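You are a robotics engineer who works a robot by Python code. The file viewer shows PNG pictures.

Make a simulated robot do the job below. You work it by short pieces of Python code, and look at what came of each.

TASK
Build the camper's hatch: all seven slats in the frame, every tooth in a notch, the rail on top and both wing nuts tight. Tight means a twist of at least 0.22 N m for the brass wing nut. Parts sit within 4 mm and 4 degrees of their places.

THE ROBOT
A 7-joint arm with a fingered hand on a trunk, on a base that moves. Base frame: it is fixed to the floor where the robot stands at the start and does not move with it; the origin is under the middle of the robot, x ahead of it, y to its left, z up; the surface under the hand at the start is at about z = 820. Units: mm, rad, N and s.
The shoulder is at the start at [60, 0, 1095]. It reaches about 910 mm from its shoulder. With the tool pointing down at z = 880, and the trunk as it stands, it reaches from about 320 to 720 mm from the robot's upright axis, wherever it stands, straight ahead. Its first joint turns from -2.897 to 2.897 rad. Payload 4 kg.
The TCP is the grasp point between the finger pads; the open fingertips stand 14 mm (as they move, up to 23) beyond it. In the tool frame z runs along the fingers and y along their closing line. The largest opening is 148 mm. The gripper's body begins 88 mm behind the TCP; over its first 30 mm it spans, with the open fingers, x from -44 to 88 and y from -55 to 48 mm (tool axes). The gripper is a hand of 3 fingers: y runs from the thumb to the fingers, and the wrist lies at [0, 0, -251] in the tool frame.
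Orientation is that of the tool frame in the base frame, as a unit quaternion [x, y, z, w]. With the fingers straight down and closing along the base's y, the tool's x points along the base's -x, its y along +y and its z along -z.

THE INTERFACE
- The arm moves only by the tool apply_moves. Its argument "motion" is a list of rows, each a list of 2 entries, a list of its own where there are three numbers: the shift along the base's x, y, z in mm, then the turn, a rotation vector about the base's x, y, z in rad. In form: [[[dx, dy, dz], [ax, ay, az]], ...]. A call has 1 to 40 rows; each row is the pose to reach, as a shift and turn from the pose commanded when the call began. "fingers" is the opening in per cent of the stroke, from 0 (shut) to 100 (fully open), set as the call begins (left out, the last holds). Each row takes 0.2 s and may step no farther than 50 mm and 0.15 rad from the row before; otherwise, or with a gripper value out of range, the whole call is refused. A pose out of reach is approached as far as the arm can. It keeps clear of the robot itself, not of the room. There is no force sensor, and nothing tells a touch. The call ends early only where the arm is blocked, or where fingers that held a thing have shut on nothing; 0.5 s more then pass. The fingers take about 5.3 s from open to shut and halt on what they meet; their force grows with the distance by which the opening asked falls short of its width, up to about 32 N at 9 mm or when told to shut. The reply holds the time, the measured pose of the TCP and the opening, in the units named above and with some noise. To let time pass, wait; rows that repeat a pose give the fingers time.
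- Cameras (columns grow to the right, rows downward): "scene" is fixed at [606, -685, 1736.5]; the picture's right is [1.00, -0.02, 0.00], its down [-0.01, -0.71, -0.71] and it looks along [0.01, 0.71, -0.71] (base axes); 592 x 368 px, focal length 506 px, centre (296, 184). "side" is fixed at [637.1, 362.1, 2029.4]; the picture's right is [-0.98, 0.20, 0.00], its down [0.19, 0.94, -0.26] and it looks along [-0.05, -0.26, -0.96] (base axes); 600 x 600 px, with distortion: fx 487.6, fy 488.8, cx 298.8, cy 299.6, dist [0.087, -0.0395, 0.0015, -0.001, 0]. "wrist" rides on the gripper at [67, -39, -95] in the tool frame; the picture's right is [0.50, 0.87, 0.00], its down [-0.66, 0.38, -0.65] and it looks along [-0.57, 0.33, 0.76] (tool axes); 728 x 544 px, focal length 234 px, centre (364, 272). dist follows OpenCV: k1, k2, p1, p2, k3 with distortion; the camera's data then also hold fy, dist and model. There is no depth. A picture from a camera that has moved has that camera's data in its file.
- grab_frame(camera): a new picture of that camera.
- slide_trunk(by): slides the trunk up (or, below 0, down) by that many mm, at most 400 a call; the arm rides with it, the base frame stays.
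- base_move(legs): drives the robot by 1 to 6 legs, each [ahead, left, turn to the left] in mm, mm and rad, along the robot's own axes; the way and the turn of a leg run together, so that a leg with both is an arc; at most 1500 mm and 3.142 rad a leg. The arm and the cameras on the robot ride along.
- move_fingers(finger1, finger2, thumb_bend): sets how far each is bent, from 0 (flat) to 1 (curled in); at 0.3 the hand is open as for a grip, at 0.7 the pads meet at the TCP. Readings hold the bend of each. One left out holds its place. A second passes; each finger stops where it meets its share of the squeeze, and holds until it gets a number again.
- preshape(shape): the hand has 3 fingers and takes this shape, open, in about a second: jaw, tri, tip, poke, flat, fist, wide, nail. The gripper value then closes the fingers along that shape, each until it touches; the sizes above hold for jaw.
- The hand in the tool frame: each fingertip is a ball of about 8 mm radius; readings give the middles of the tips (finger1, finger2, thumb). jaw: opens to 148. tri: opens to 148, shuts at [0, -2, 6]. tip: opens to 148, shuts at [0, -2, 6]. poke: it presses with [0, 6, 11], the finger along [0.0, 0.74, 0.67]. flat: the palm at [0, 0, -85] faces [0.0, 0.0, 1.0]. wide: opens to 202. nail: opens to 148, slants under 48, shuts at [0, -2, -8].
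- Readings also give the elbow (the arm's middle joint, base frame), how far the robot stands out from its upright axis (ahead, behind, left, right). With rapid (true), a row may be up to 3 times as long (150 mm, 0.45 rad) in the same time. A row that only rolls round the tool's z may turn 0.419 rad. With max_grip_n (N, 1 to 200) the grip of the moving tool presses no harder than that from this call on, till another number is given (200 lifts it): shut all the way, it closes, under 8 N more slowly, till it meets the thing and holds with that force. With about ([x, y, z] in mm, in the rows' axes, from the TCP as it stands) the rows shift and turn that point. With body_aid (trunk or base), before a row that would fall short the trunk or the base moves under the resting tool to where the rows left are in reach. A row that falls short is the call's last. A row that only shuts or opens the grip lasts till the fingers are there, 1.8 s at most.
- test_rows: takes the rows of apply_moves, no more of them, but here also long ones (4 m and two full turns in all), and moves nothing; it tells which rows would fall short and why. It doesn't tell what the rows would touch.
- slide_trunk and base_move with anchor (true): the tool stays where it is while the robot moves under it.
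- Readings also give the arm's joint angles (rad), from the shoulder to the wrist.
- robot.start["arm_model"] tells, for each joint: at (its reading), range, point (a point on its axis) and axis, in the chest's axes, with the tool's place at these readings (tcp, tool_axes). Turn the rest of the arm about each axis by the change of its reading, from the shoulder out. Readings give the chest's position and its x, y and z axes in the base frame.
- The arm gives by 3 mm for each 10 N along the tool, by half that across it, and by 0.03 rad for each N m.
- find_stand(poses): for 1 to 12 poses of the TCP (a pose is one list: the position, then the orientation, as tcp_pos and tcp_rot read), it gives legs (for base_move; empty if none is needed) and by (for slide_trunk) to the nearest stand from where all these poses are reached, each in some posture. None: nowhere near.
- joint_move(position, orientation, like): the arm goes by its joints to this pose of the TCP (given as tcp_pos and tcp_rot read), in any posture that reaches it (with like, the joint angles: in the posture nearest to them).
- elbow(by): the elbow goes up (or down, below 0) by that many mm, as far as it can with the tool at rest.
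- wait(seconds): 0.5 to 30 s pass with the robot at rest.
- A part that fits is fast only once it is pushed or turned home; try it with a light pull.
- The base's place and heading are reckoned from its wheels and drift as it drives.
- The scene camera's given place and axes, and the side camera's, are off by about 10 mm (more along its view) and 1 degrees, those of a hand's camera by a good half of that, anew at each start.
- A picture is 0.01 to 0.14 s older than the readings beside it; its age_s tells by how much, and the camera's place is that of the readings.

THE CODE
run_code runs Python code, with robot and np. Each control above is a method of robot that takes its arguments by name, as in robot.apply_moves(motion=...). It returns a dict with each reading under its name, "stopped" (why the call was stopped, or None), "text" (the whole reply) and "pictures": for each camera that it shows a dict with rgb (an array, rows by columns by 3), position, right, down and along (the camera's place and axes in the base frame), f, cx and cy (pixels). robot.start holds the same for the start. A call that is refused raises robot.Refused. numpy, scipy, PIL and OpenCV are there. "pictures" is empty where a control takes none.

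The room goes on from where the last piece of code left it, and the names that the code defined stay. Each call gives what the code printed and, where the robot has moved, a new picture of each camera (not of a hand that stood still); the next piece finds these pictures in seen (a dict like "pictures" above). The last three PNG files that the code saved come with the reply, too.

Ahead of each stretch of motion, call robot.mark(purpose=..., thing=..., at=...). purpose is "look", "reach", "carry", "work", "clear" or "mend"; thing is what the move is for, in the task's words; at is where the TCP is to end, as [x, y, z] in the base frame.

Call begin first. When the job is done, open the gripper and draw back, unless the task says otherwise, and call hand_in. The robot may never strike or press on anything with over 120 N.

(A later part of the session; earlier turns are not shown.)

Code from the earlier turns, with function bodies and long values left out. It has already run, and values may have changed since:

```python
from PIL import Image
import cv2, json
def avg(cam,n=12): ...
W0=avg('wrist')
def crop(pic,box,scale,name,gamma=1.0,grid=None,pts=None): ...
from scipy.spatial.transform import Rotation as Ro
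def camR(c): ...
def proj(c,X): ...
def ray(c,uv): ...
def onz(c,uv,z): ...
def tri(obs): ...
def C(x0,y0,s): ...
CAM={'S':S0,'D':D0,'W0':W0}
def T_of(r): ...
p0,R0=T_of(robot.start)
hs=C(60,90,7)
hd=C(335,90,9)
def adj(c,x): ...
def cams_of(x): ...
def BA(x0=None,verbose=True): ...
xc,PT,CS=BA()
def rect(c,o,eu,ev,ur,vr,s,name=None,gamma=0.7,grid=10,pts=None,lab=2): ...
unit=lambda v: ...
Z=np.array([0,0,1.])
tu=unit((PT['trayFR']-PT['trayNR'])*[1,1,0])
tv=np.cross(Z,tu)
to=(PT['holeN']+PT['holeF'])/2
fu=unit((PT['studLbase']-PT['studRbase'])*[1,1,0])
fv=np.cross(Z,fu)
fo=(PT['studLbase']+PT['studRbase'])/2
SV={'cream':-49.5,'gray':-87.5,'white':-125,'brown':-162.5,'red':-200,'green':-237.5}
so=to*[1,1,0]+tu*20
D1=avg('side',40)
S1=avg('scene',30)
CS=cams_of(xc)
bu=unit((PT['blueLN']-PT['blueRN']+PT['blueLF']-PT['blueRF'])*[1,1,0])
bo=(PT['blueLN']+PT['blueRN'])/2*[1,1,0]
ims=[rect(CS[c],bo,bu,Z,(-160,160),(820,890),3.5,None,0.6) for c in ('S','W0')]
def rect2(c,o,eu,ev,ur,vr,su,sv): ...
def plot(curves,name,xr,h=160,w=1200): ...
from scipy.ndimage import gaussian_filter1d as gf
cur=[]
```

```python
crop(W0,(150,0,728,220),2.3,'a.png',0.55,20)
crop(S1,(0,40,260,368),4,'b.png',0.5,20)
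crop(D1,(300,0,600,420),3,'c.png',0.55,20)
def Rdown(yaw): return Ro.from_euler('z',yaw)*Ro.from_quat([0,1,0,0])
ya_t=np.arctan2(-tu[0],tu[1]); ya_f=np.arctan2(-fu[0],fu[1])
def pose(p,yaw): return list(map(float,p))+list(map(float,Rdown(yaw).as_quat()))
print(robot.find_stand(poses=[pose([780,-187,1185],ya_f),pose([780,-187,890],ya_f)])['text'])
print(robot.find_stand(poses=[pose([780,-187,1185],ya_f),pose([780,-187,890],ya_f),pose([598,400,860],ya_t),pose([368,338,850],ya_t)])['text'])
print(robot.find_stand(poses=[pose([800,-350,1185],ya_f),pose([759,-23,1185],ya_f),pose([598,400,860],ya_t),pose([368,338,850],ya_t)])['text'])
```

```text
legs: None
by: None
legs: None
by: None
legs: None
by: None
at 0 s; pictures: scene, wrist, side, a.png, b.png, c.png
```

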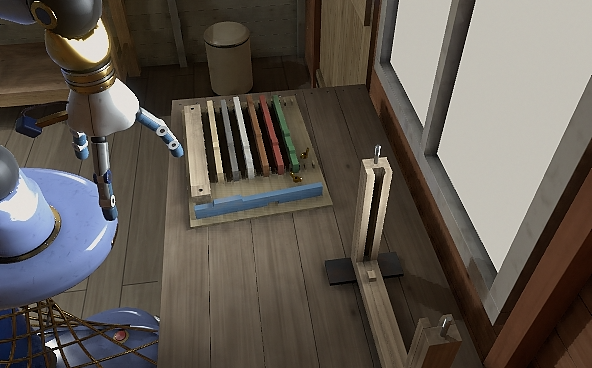

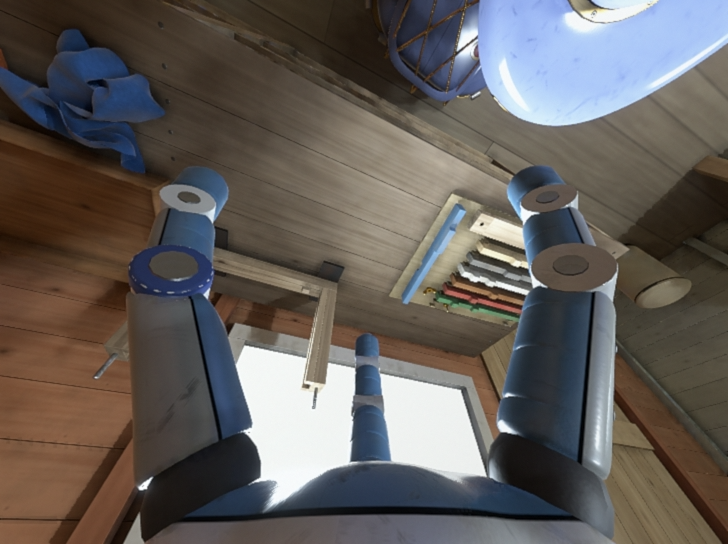

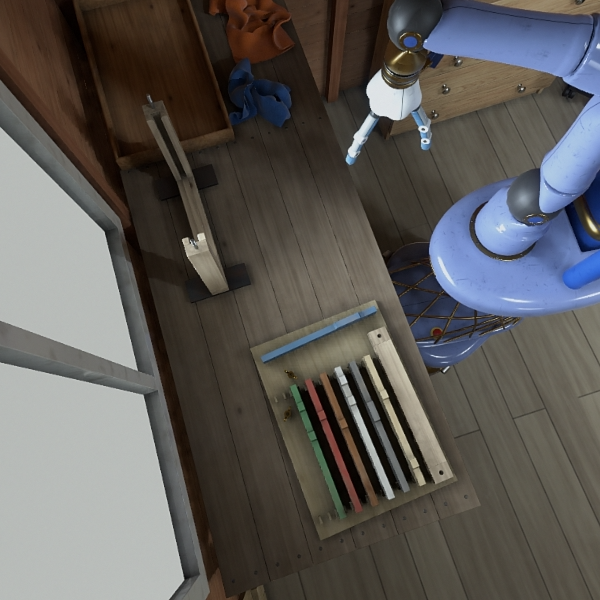

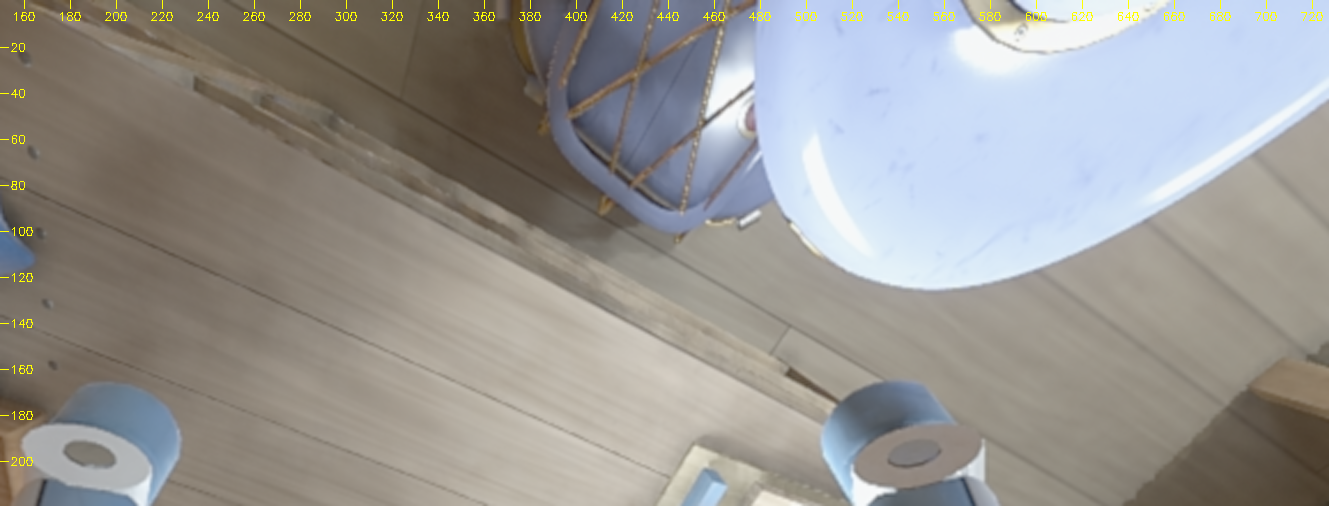

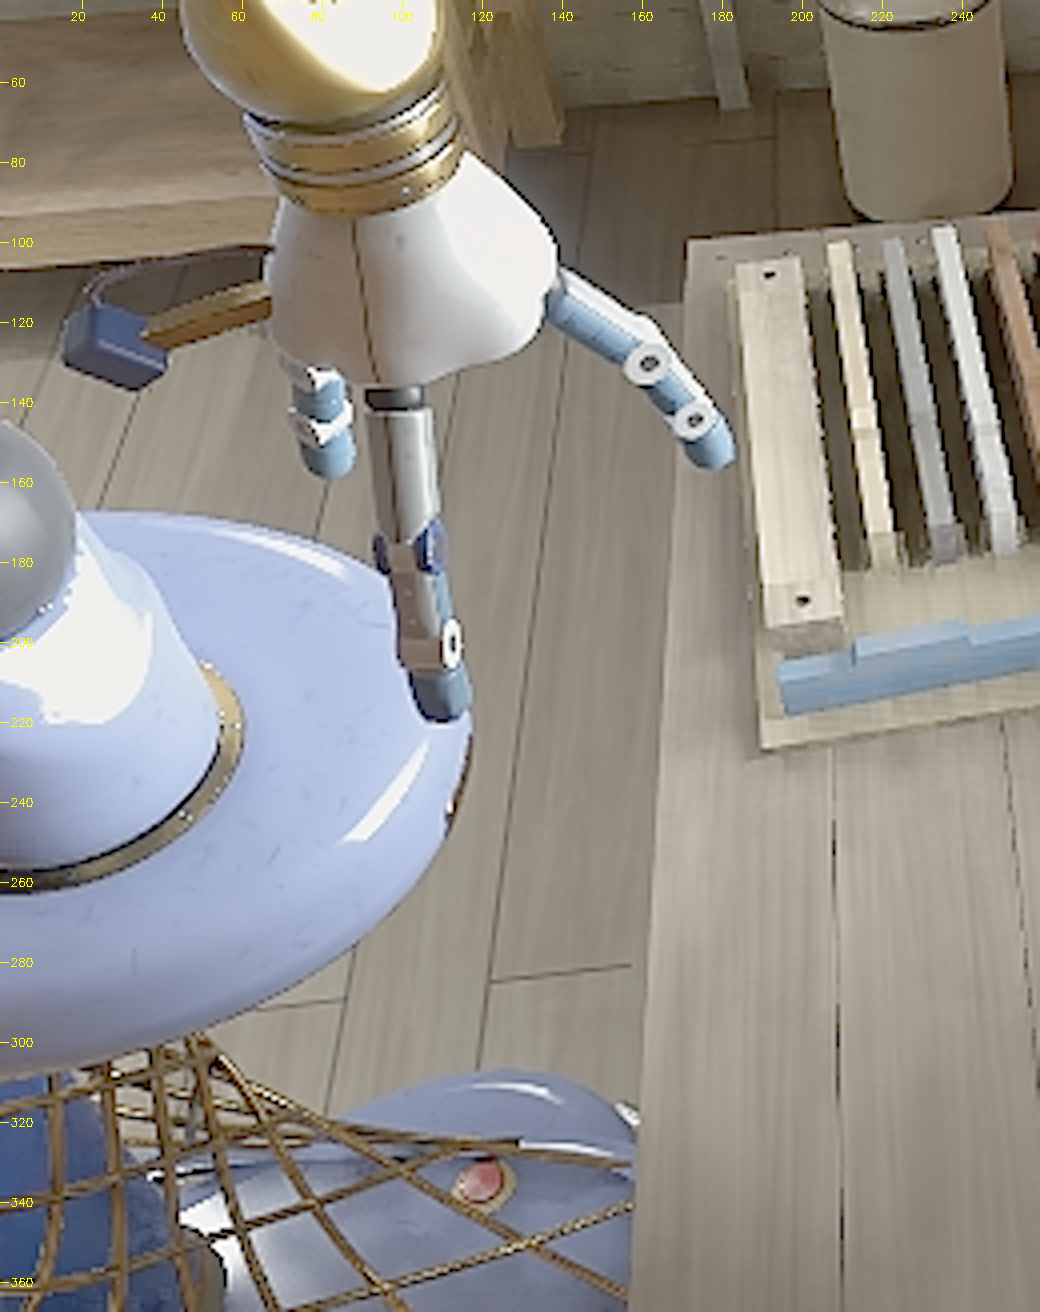

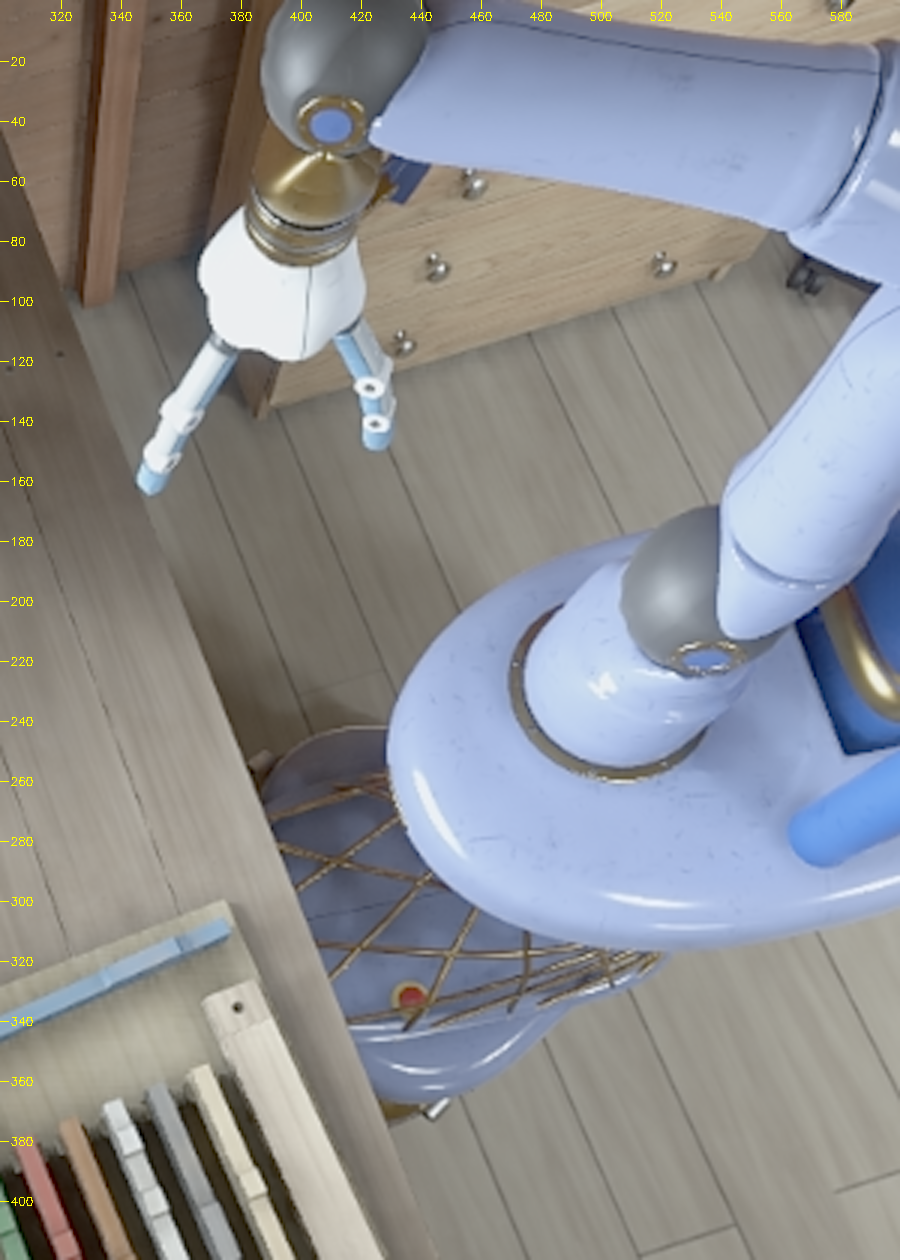

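```python
AM=robot.start['arm_model']
at=np.array(AM['at']); JP=np.array(AM['point']); JA=np.array(AM['axis']); JA/=np.linalg.norm(JA,axis=1)[:,None]; RNG=np.array(AM['range'])
def fk(q,full=False):
    R=np.eye(3); t=np.zeros(3); pts=[]
    for i in range(7):
        pts.append(R@JP[i]+t)
        Ri=Ro.from_rotvec(JA[i]*(q[i]-at[i])).as_matrix()
        t=t+R@(JP[i]-Ri@JP[i]); R=R@Ri
    o=(R@np.array(AM['tcp'])+t, R@np.array(AM['tool_axes']).T)
    return o+(np.array(pts),) if full else o
for q4 in [0.035,0.1,0.2,0.3,0.4,0.6,0.8,1.6,2.56]:
    q=at.copy(); q[3]=q4; p,R,pts=fk(q,True); print(q4,np.linalg.norm(pts[5]-pts[1]))
for p in [[780,-187,1185],[780,-187,1150],[780,-187,1100],[780,-187,890],[700,-187,1185],[650,-100,1185],[598,400,860]]:
    for y in (np.pi/2,-np.pi/2):
        print(p,y,robot.find_stand(poses=[pose(p,ya_f+y)])['text'].replace('\n',' '))
print(robot.test_rows(motion=[[[409,-50,-38],[0,0,0]]])['text'])
for uv in [(172,99),(158,360)]: print(onz(CS['S'],uv,830))
for uv in [(348,160),(440,405),(479,505)]: print(onz(CS['D'],uv,830))
print(tri([(CS['S'],(120,335)),(CS['D'],(436.5,332)),(CS['W0'],(478,51))]))
for z in (880,900,920):
    print([onz(CS['D'],uv,z) for uv in [(429,248),(431,267),(440,283),(470,306),(520,316)]],onz(CS['S'],(117,225),z),onz(CS['W0'],(500,104),z))
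```

```text
0.035 661.1612219924579
0.1 662.8113838427832
0.2 663.9833174245448
0.3 663.4962817495909
0.4 661.3514955733777
0.6 652.1142754795825
0.8 636.3640655539724
1.6 512.3256990423434
2.56 259.54437365124437
[780, -187, 1185] 1.5707963267948966 legs: None by: None
[780, -187, 1185] -1.5707963267948966 legs: None by: None
[780, -187, 1150] 1.5707963267948966 legs: None by: None
[780, -187, 1150] -1.5707963267948966 legs: None by: None
[780, -187, 1100] 1.5707963267948966 legs: None by: None
[780, -187, 1100] -1.5707963267948966 legs: None by: None
[780, -187, 890] 1.5707963267948966 legs: None by: None
[780, -187, 890] -1.5707963267948966 legs: None by: None
[700, -187, 1185] 1.5707963267948966 legs: None by: None
[700, -187, 1185] -1.5707963267948966 legs: None by: None
[650, -100, 1185] 1.5707963267948966 legs: [[75.0, -75.0, 0.0]] by: 0.0
[650, -100, 1185] -1.5707963267948966 legs: [[75.0, -75.0, 0.0]] by: 0.0
[598, 400, 860] 1.5707963267948966 legs: [[75.0, 150.0, 0.0]] by: 0.0
[598, 400, 860] -1.5707963267948966 legs: [[75.0, 150.0, 0.0]] by: 0.0
would fall short: row 1 (row 1: joint 6 at its end (1 is at the shoulder); short by 187.0 mm and 0.0 rad; no clear posture reaches the last pose from here; it does with the base 300.0 mm ahead and 0.0 to the left; with body_aid the robot looks for a place from which the rows are in reach)
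fingertips at the last pose, as now bent (base frame): [[709.0, -146.0, 1179.0], [851.0, -146.0, 1179.0], [780.0, -269.0, 1179.0]]
[263.23 590.68 830.  ]
[ 359.42 -231.38  830.  ]
[ 357.99 -315.97  830.  ]
[290.18 361.44 830.  ]
[266.81 584.72 830.  ]
(array([ 82.16, 115.68, 299.71]), [[0.7, -0.5], [-0.5, 0.1], [0.6, -1.6]])
[array([226.99,  -9.79, 880.  ]), array([235.27,  39.12, 880.  ]), array([224.94,  83.  , 880.  ]), array([171.09, 152.45, 880.  ]), array([ 64.22, 198.59, 880.  ])] [232.55  55.46 880.  ] [234.48  24.3  880.  ]
[array([234.07,  -3.3 , 900.  ]), array([242.21,  44.75, 900.  ]), array([232.06,  87.86, 900.  ]), array([179.16, 156.09, 900.  ]), array([ 74.16, 201.42, 900.  ])] [241.54  38.14 900.  ] [237.62  15.09 900.  ]
[array([241.16,   3.19, 920.  ]), array([249.15,  50.38, 920.  ]), array([239.18,  92.72, 920.  ]), array([187.22, 159.73, 920.  ]), array([ 84.1 , 204.25, 920.  ])] [250.53  20.82 920.  ] [240.75   5.88 920.  ]
at 0 s; pictures: scene, wrist, side
```

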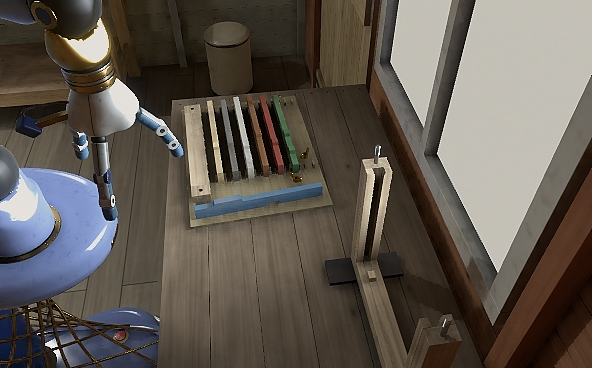

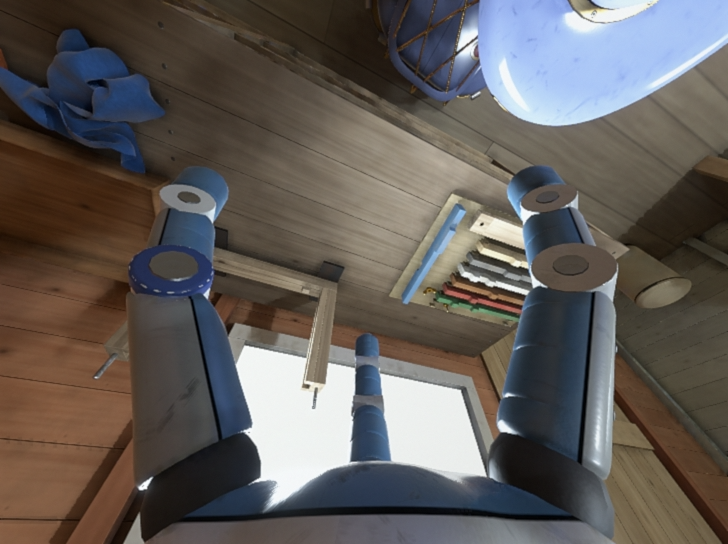

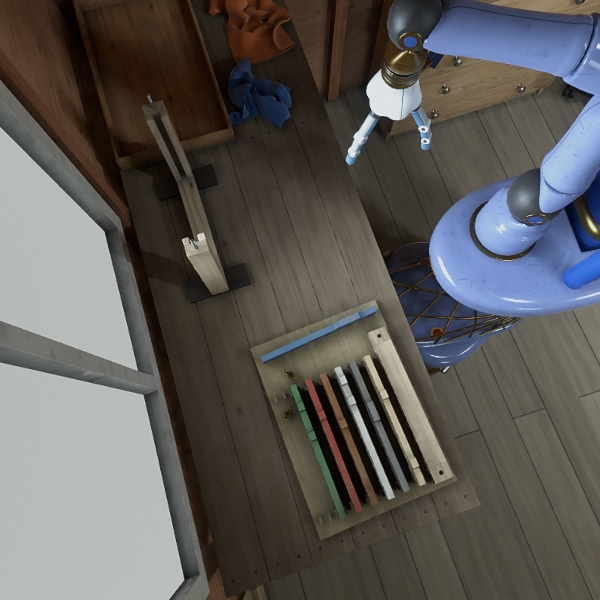

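```python
for p in [[740,-187,890],[760,-187,890],[770,-150,890],[780,-400,890],[800,-500,890],[0,1000,890],[-900,0,890],[700,-187,1150],[680,-187,1185]]:
    print(p,robot.find_stand(poses=[pose(p,ya_f+np.pi/2)])['text'].replace('\n',' '))
w2=C(150,0,2.3)
for z in (100,150,200,250,300):
    print('base',z,[onz(CS['W0'],w2(*uv),z)[:2] for uv in [(548,100),(560,160),(610,205),(660,232),(700,222),(605,213),(543,130)]])
for z in (0,100,150,200,300,400,500,600,700,750,800):
    print('under',z,[onz(CS['W0'],w2(*uv),z)[:2] for uv in [(340,115),(480,195),(780,362)]])
print([onz(CS['W0'],w2(*uv),830)[:2] for uv in [(195,90),(400,195),(700,350),(820,412)]])
crop(W0,(140,0,400,130),5,'a.png',0.5,20)
crop(W0,(340,0,560,200),5,'b.png',0.5,20)
```

```text
[740, -187, 890] legs: [[75.0, -150.0, 0.0]] by: 0.0
[760, -187, 890] legs: [[75.0, -150.0, 0.0]] by: 0.0
[770, -150, 890] legs: None by: None
[780, -400, 890] legs: None by: None
[800, -500, 890] legs: None by: None
[0, 1000, 890] legs: [[-75.0, 525.0, 0.0]] by: 0.0
[-900, 0, 890] legs: [[-450.0, 0.0, 0.0]] by: 0.0
[700, -187, 1150] legs: None by: None
[680, -187, 1185] legs: None by: None
base 100 [array([ 196.02, -133.87]), array([246.99, -75.11]), array([252.5 ,  36.86]), array([237.72, 140.64]), array([190.18, 193.68]), array([266.02,  36.13]), array([ 229.97, -121.16])]
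base 150 [array([ 200.42, -135.68]), array([249.3 , -79.33]), array([254.58,  28.05]), array([240.41, 127.57]), array([194.82, 178.44]), array([267.55,  27.35]), array([ 232.98, -123.48])]
base 200 [array([ 204.82, -137.48]), array([251.61, -83.54]), array([256.67,  19.25]), array([243.1 , 114.51]), array([199.46, 163.2 ]), array([269.08,  18.58]), array([ 235.99, -125.8 ])]
base 250 [array([ 209.22, -139.28]), array([253.92, -87.75]), array([258.75,  10.44]), array([245.79, 101.45]), array([204.1 , 147.97]), array([270.61,   9.8 ]), array([ 239.  , -128.13])]
base 300 [array([ 213.62, -141.08]), array([256.23, -91.97]), array([260.83,   1.64]), array([248.48,  88.38]), array([208.74, 132.73]), array([272.14,   1.03]), array([ 242.  , -130.45])]
under 0 [array([ 387.8 , -439.81]), array([ 360.6 , -170.46]), array([278.98, 565.67])]
under 100 [array([ 381.39, -419.94]), array([ 356.25, -171.02]), array([280.82, 509.3 ])]
under 150 [array([ 378.19, -410.01]), array([ 354.08, -171.3 ]), array([281.75, 481.11])]
under 200 [array([ 374.99, -400.08]), array([ 351.91, -171.58]), array([282.67, 452.92])]
under 300 [array([ 368.58, -380.21]), array([ 347.57, -172.14]), array([284.51, 396.55])]
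under 400 [array([ 362.17, -360.35]), array([ 343.22, -172.69]), array([286.36, 340.18])]
under 500 [array([ 355.77, -340.48]), array([ 338.88, -173.25]), array([288.2 , 283.81])]
under 600 [array([ 349.36, -320.62]), array([ 334.53, -173.81]), array([290.04, 227.44])]
under 700 [array([ 342.95, -300.76]), array([ 330.19, -174.37]), array([291.89, 171.07])]
under 750 [array([ 339.75, -290.82]), array([ 328.02, -174.64]), array([292.81, 142.88])]
under 800 [array([ 336.55, -280.89]), array([ 325.84, -174.92]), array([293.73, 114.69])]
[array([ 370.05, -359.73]), array([ 352.87, -224.22]), array([321.15,  32.53]), array([305.13, 162.23])]
at 0 s; pictures: scene, wrist, side, a.png, b.png
```

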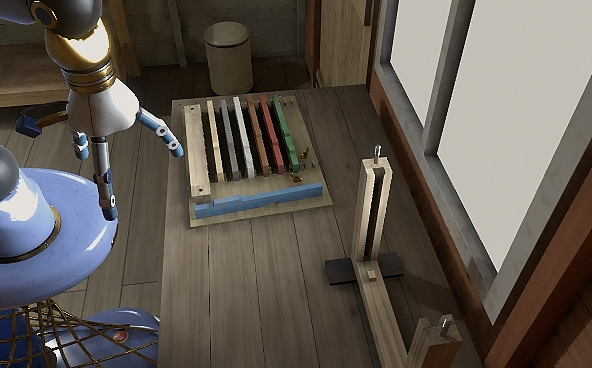

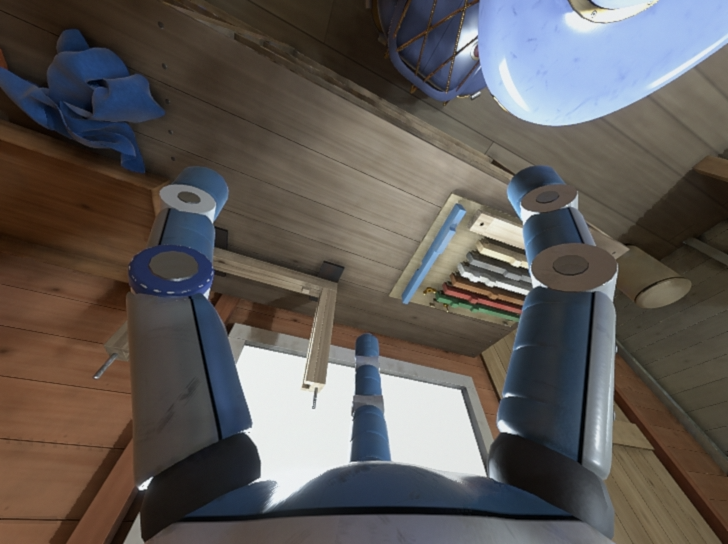

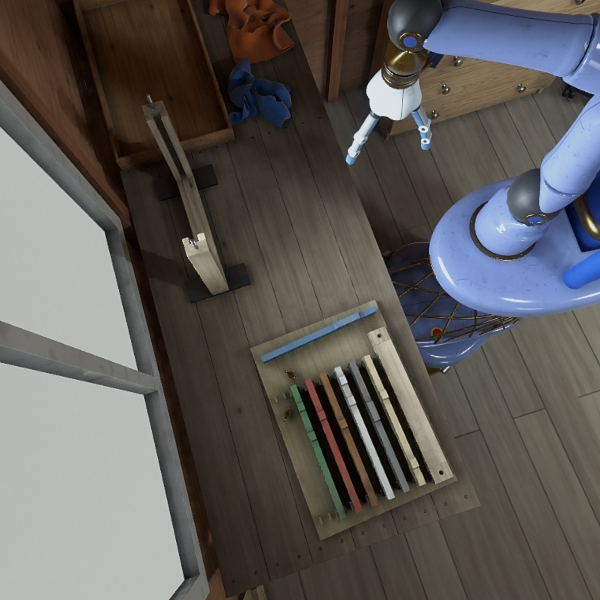

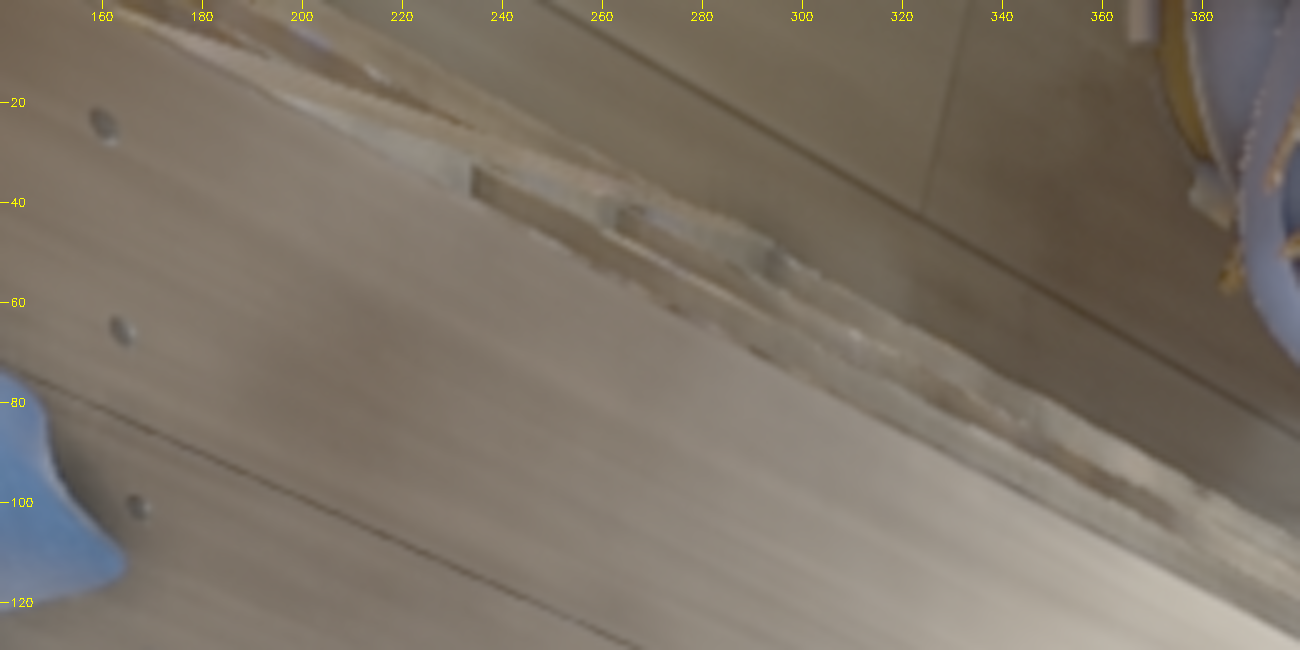

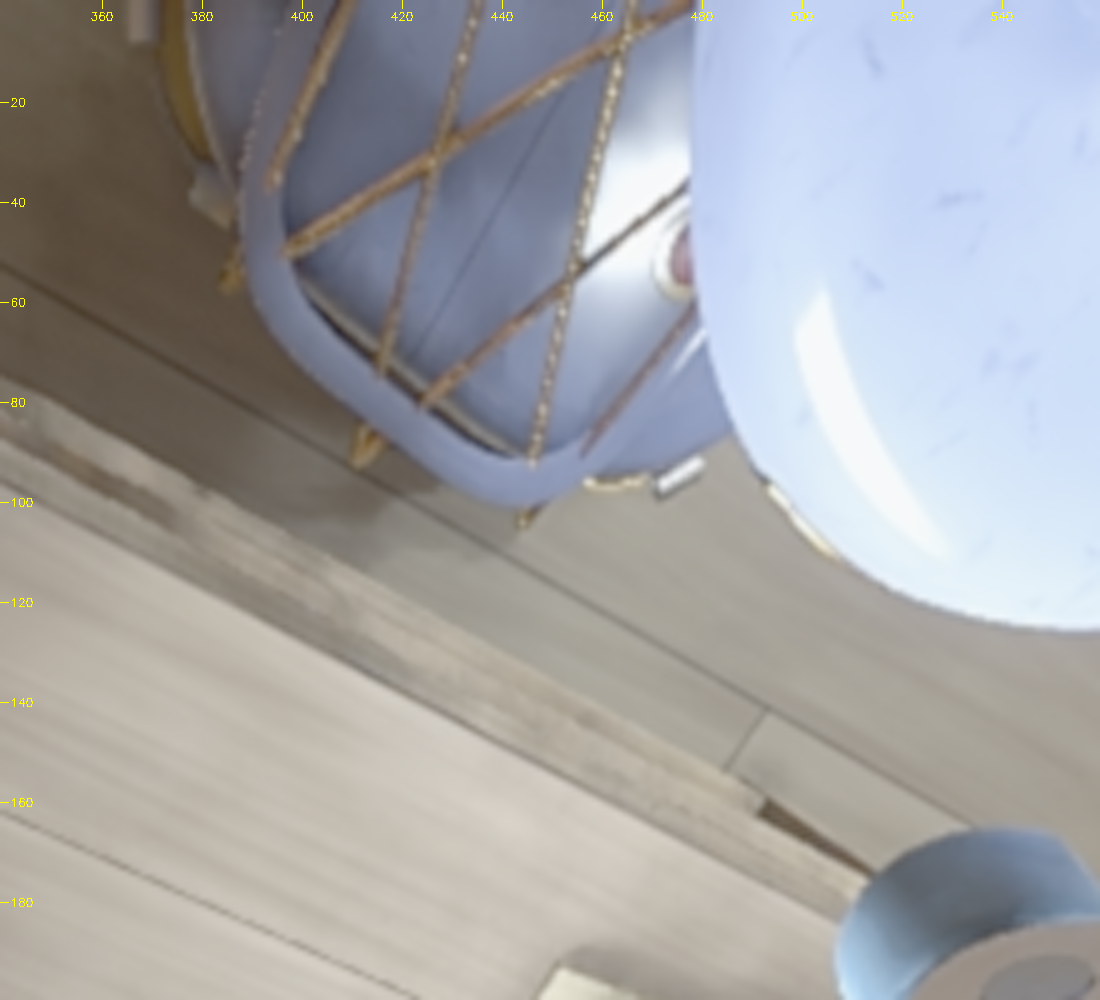

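```python
for p in [[760,0,890],[760,150,890],[760,300,890],[760,450,890],[760,-300,890],[760,-450,890],[835,-300,890],[835,-225,890],[835,-525,890]]:
    print(p,robot.find_stand(poses=[pose(p,ya_f+np.pi/2)])['text'].replace('\n',' '))
n_=-fv
print(n_, fo@n_, fo@fu)
rect(CS['W0'],n_*322.5,fu,Z,(-700,700),(-50,850),0.9,'a.png',0.5,50)
```

```text
[760, 0, 890] legs: [[75.0, 0.0, 0.0]] by: 0.0
[760, 150, 890] legs: [[75.0, 150.0, 0.0]] by: 0.0
[760, 300, 890] legs: [[75.0, 300.0, 0.0]] by: 0.0
[760, 450, 890] legs: [[450.0, 900.0, 0.0]] by: 0.0
[760, -300, 890] legs: [[75.0, -300.0, 0.0]] by: 0.0
[760, -450, 890] legs: [[75.0, -450.0, 0.0]] by: 0.0
[835, -300, 890] legs: None by: None
[835, -225, 890] legs: None by: None
[835, -525, 890] legs: None by: None
[ 0.99  0.12 -0.  ] 750.234223038817 -282.4421700666398
at 0 s; pictures: scene, wrist, side, a.png
```

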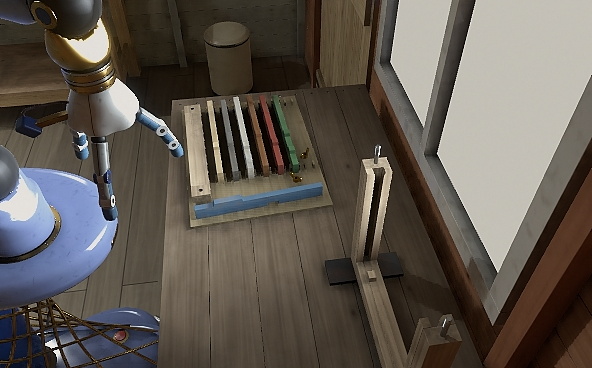

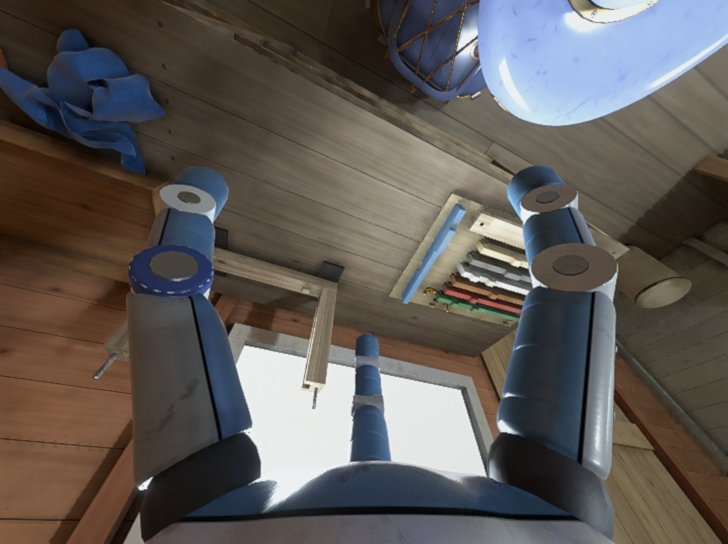

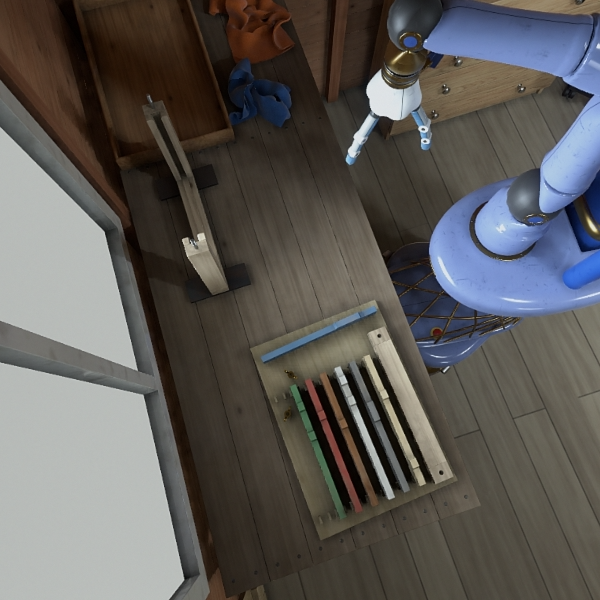

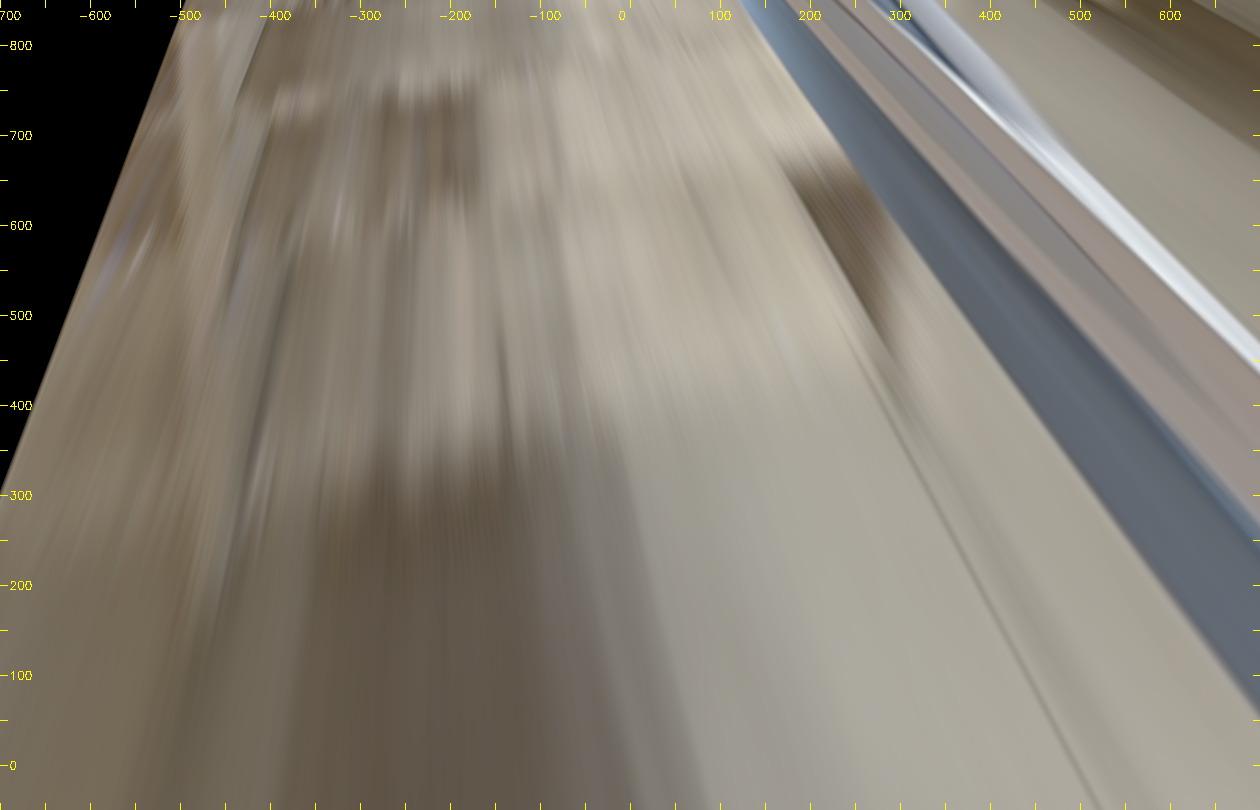

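```python
def show(r):
    print({k:r[k] for k in ('stopped','time','tcp_pos','tcp_rot','opening','bend','fingertips','joint angles','trunk travel left (down, up)','robot x, y, heading') if k in r})
robot.mark(purpose="reach",thing="brown slat",at=[524,387,870])
r=robot.slide_trunk(by=60); show(r)
r=robot.base_move(legs=[[31,-110,0.106]]); show(r); print(r['text'])
```

```text
{'stopped': None, 'time': 1.3, 'tcp_pos': [371.1, -137.5, 1280.7], 'tcp_rot': [-0.001, 1.0, 0.001, -0.001], 'opening': 148.0, 'bend': [0.3, 0.3, 0.3], 'fingertips': [[71.2, 40.8, 6.2], [-71.7, 41.0, 5.9], [0.4, -81.8, 5.6]], 'joint angles': [0.353, -0.058, -0.059, 1.62, -0.003, 1.581, -1.983], 'trunk travel left (down, up)': [-590.0, 0.0], 'robot x, y, heading': [0.7, 1.2, 0.003]}
{'stopped': None, 'time': 3.0, 'tcp_pos': [420.9, -203.3, 1282.7], 'tcp_rot': [-0.055, 0.998, -0.001, 0.0], 'opening': 148.0, 'bend': [0.3, 0.3, 0.3], 'fingertips': [[71.2, 40.8, 6.2], [-71.7, 41.0, 5.9], [0.4, -81.8, 5.6]], 'joint angles': [0.353, -0.058, -0.059, 1.618, -0.003, 1.581, -1.983], 'trunk travel left (down, up)': [-590.0, 0.0], 'robot x, y, heading': [34.7, -106.8, 0.107]}
time: 3.0
tcp_pos: [420.9, -203.3, 1282.7]
tcp_rot: [-0.055, 0.998, -0.001, 0.0]
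opening: 148.0
shape: jaw
bend: [0.3, 0.3, 0.3]
fingertips: [[71.2, 40.8, 6.2], [-71.7, 41.0, 5.9], [0.4, -81.8, 5.6]]
joint angles: [0.353, -0.058, -0.059, 1.618, -0.003, 1.581, -1.983]
elbow: [112.7, -105.0, 1497.4]
trunk travel left (down, up): [-590.0, 0.0]
robot x, y, heading: [34.7, -106.8, 0.107]
stands out: [454.0, 321.0, 336.0, 308.0]
chest position: [35.6, -106.5, 1154.7]
chest axes: [[0.9939, 0.1099, 0.0], [-0.1099, 0.9939, -0.0002], [0.0, 0.0002, 1.0]]
at 3 s; pictures: scene, wrist, side
```

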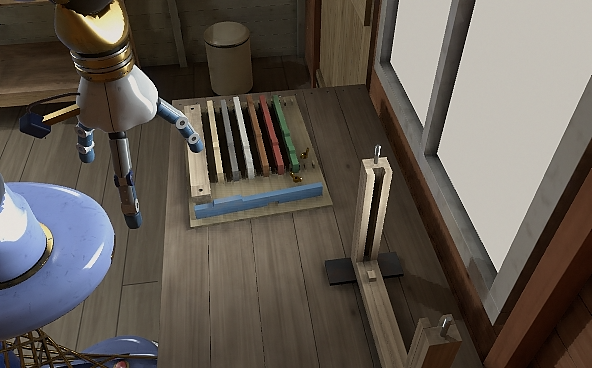

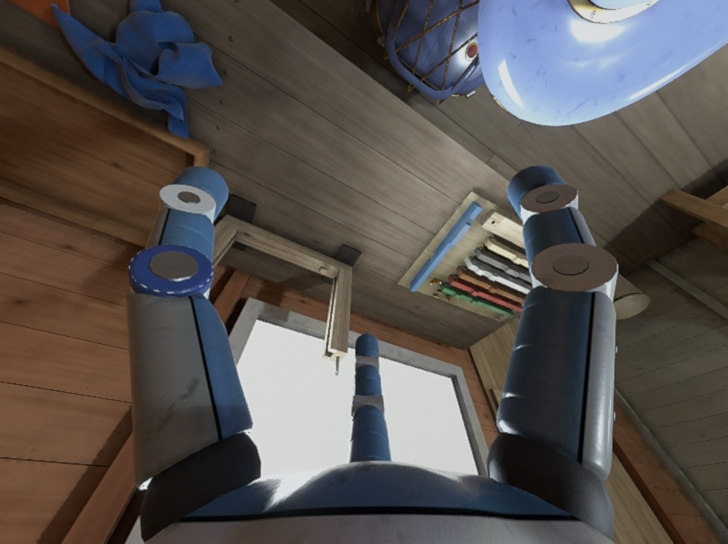

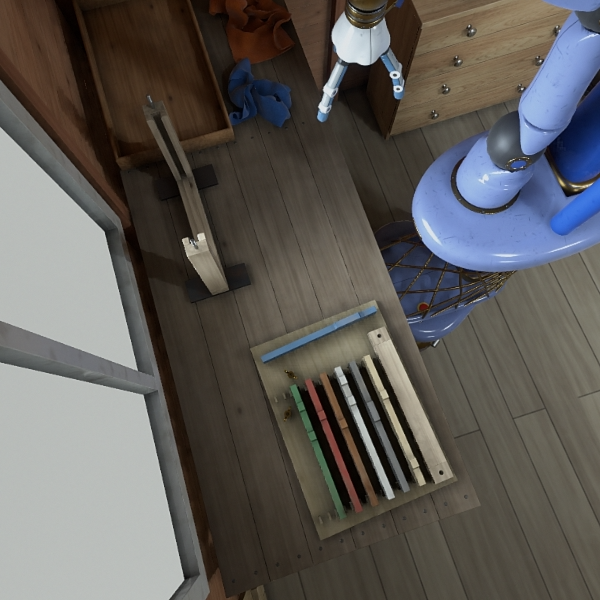

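```python
r1=r; W1=avg('wrist'); S_1=avg('scene',6); D_1=avg('side',6)
hx=np.array([np.cos(.108),np.sin(.108),0]); hy=np.cross(Z,hx); b1=np.array([35,-106.7,0])
for l in (150,75,0,-75,-150,-225,-300,-375):
    for a in (760,835):
        print(l,a,robot.find_stand(poses=[pose(b1+hx*a+hy*l+Z*890,ya_f+np.pi/2)])['text'].replace('\n',' '))
```

```text
150 760 legs: [[75.0, 75.0, 0.0]] by: 0.0
150 835 legs: None by: None
75 760 legs: [[75.0, 75.0, 0.0]] by: 0.0
75 835 legs: None by: None
0 760 legs: [[75.0, 75.0, 0.0]] by: 0.0
0 835 legs: None by: None
-75 760 legs: [[75.0, -150.0, 0.0]] by: 0.0
-75 835 legs: None by: None
-150 760 legs: [[75.0, -150.0, 0.0]] by: 0.0
-150 835 legs: None by: None
-225 760 legs: [[75.0, -150.0, 0.0]] by: 0.0
-225 835 legs: None by: None
-300 760 legs: None by: None
-300 835 legs: None by: None
-375 760 legs: None by: None
-375 835 legs: None by: None
at 3 s; pictures: scene, wrist, side
```

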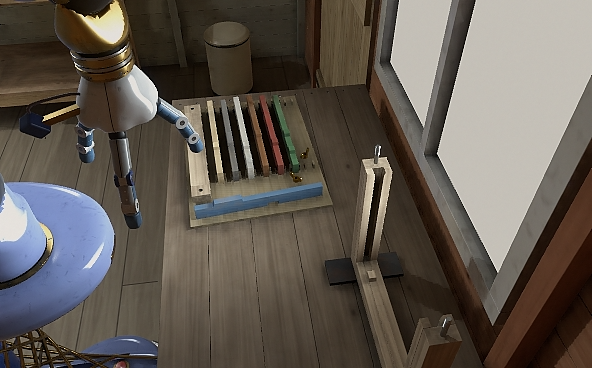

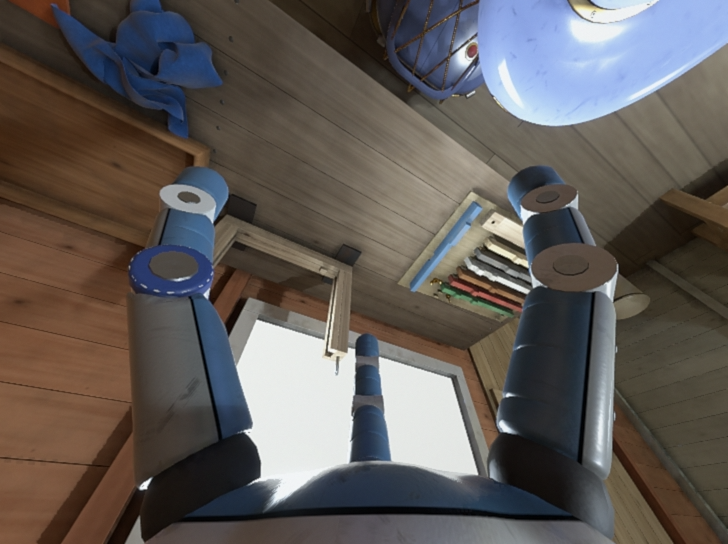

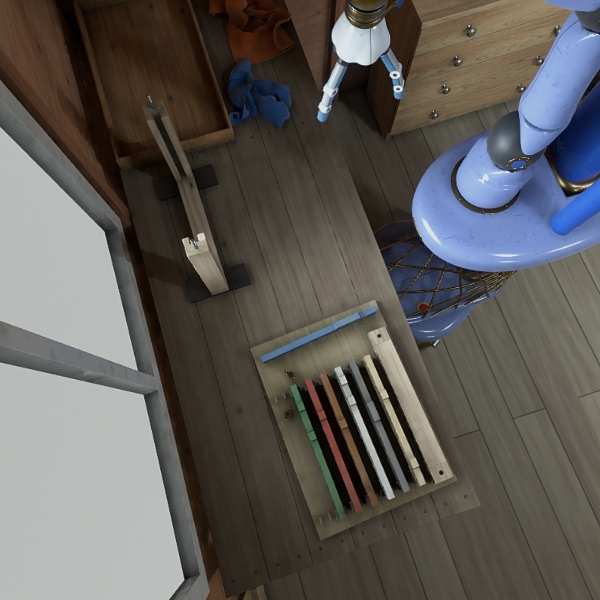

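```python
pc,Rc=T_of(r1)
sh=np.array(r1['chest position'])+np.array(r1['chest axes'][0])*60
d=unit([592,-150,248])
for L in (645,652,656,659,662,665):
    Rt=(Ro.from_rotvec(-fu*np.radians(9))*Rdown(ya_f+np.pi/2)).as_matrix()
    pt=sh+d*L+Rt[:,2]*250.7
    t=robot.test_rows(motion=[[list(pt-pc),list(Ro.from_matrix(Rt@Rc.T).as_rotvec())]])
    print(L,pt,t['text'].split('\n')[0][:200])
print(Rt, t.keys())
```

```text
645 [ 713.45 -241.81 1149.77] would fall short: row 1 (row 1: joint 7 at its end (1 is at the shoulder); short by 15.0 mm and 0.07 rad; another posture of the arm reaches the last pose; with body_aid the robot looks for a place fr
652 [ 719.73 -243.4  1152.4 ] would fall short: row 1 (row 1: joint 7 at its end (1 is at the shoulder); short by 18.0 mm and 0.087 rad; another posture of the arm reaches the last pose; with body_aid the robot looks for a place f
656 [ 723.33 -244.31 1153.9 ] would fall short: row 1 (row 1: joint 7 at its end (1 is at the shoulder); short by 20.0 mm and 0.105 rad; another posture of the arm reaches the last pose; with body_aid the robot looks for a place f
659 [ 726.02 -245.   1155.03] would fall short: row 1 (row 1: joint 7 at its end (1 is at the shoulder); short by 25.0 mm and 0.122 rad; another posture of the arm reaches the last pose; with body_aid the robot looks for a place f
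662 [ 728.71 -245.68 1156.16] would fall short: row 1 (row 1: joint 7 at its end (1 is at the shoulder); short by 27.0 mm and 0.122 rad; another posture of the arm reaches the last pose; with body_aid the robot looks for a place f
665 [ 731.41 -246.36 1157.29] would fall short: row 1 (row 1: joint 7 at its end (1 is at the shoulder); short by 28.0 mm and 0.14 rad; another posture of the arm reaches the last pose; with body_aid the robot looks for a place fr
[[ 0.12 -0.98  0.16]
 [-0.99 -0.12  0.02]
 [-0.   -0.16 -0.99]] dict_keys(['stopped', 'text', 'would fall short', 'fingertips at the last pose, as now bent (base frame)', 'pictures'])
at 3 s; pictures: scene, wrist, side
```

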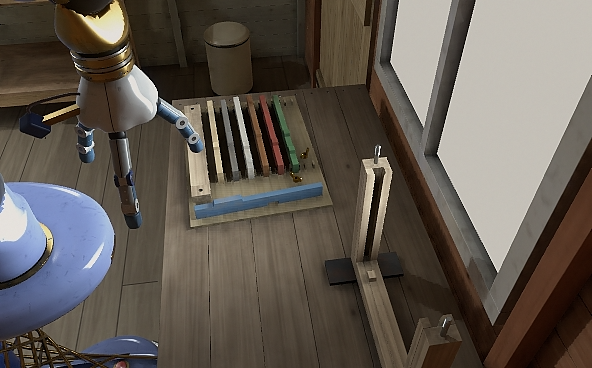

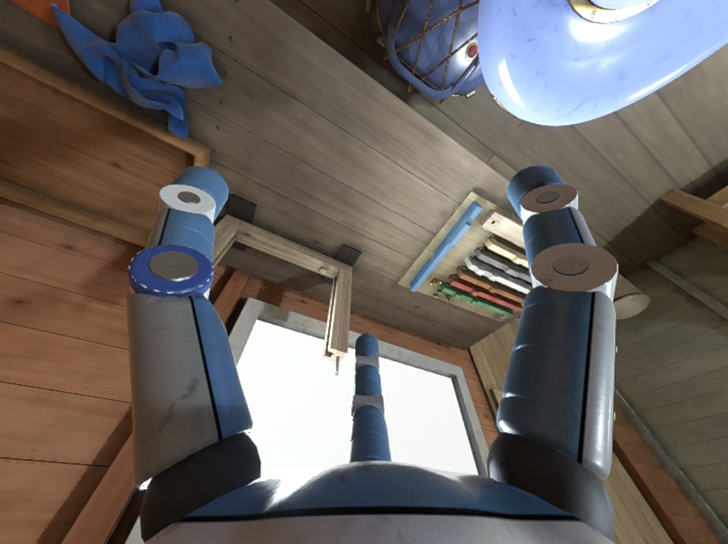

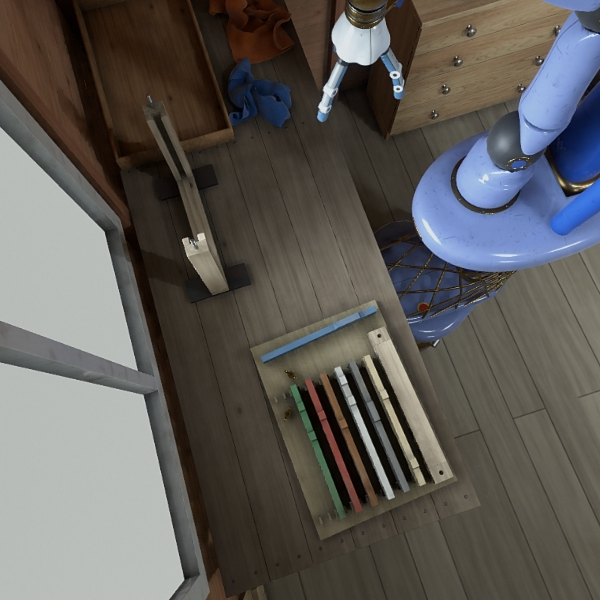

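```python
for L in (645,652,656,659,662,665,670):
    Rt=(Ro.from_rotvec(-fu*np.radians(9))*Rdown(ya_f-np.pi/2)).as_matrix()
    pt=sh+d*L+Rt[:,2]*250.7
    t=robot.test_rows(motion=[[list(pt-pc),list(Ro.from_matrix(Rt@Rc.T).as_rotvec())]])
    print(L,pt,t['text'].split('\n')[0][:200])
# finger joints from the start pictures (tool frame)
def totool(X,p=p0,R=R0): return (X-p)@R
for nm,o in {'f1 distal':[('D',hd(811,462)),('S',hs(119,408))],'f1 mid':[('D',hd(794,353))]}.items():
    pass
c=CS['W0']
for nm,uv,off in [('thumb distal',(189,196.5),10),('thumb mid',(173,265),11)]:
    o=totool(c['position']); dd_=ray(c,np.array(uv))@R0; t_=(off-o[0])/dd_[0]; print(nm,o+dd_*t_)
crop(W0,(110,150,280,544),3,'a.png',0.7,20)
```

```text
645 [ 713.45 -241.81 1149.77] every row is in reach
652 [ 719.73 -243.4  1152.4 ] every row is in reach
656 [ 723.33 -244.31 1153.9 ] every row is in reach
659 [ 726.02 -245.   1155.03] every row is in reach
662 [ 728.71 -245.68 1156.16] every row is in reach
665 [ 731.41 -246.36 1157.29] every row is in reach
670 [ 735.9  -247.5  1159.17] would fall short: row 1 (row 1: the arm is stretched; short by 6.0 mm and 0.017 rad; no clear posture reaches the last pose from here; it does with the base 100.0 mm ahead and 0.0 to the left; it does
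thumb distal [ 10.   -76.22 -19.4 ]
thumb mid [ 11.   -64.41 -50.07]
at 3 s; pictures: scene, wrist, side, a.png
```

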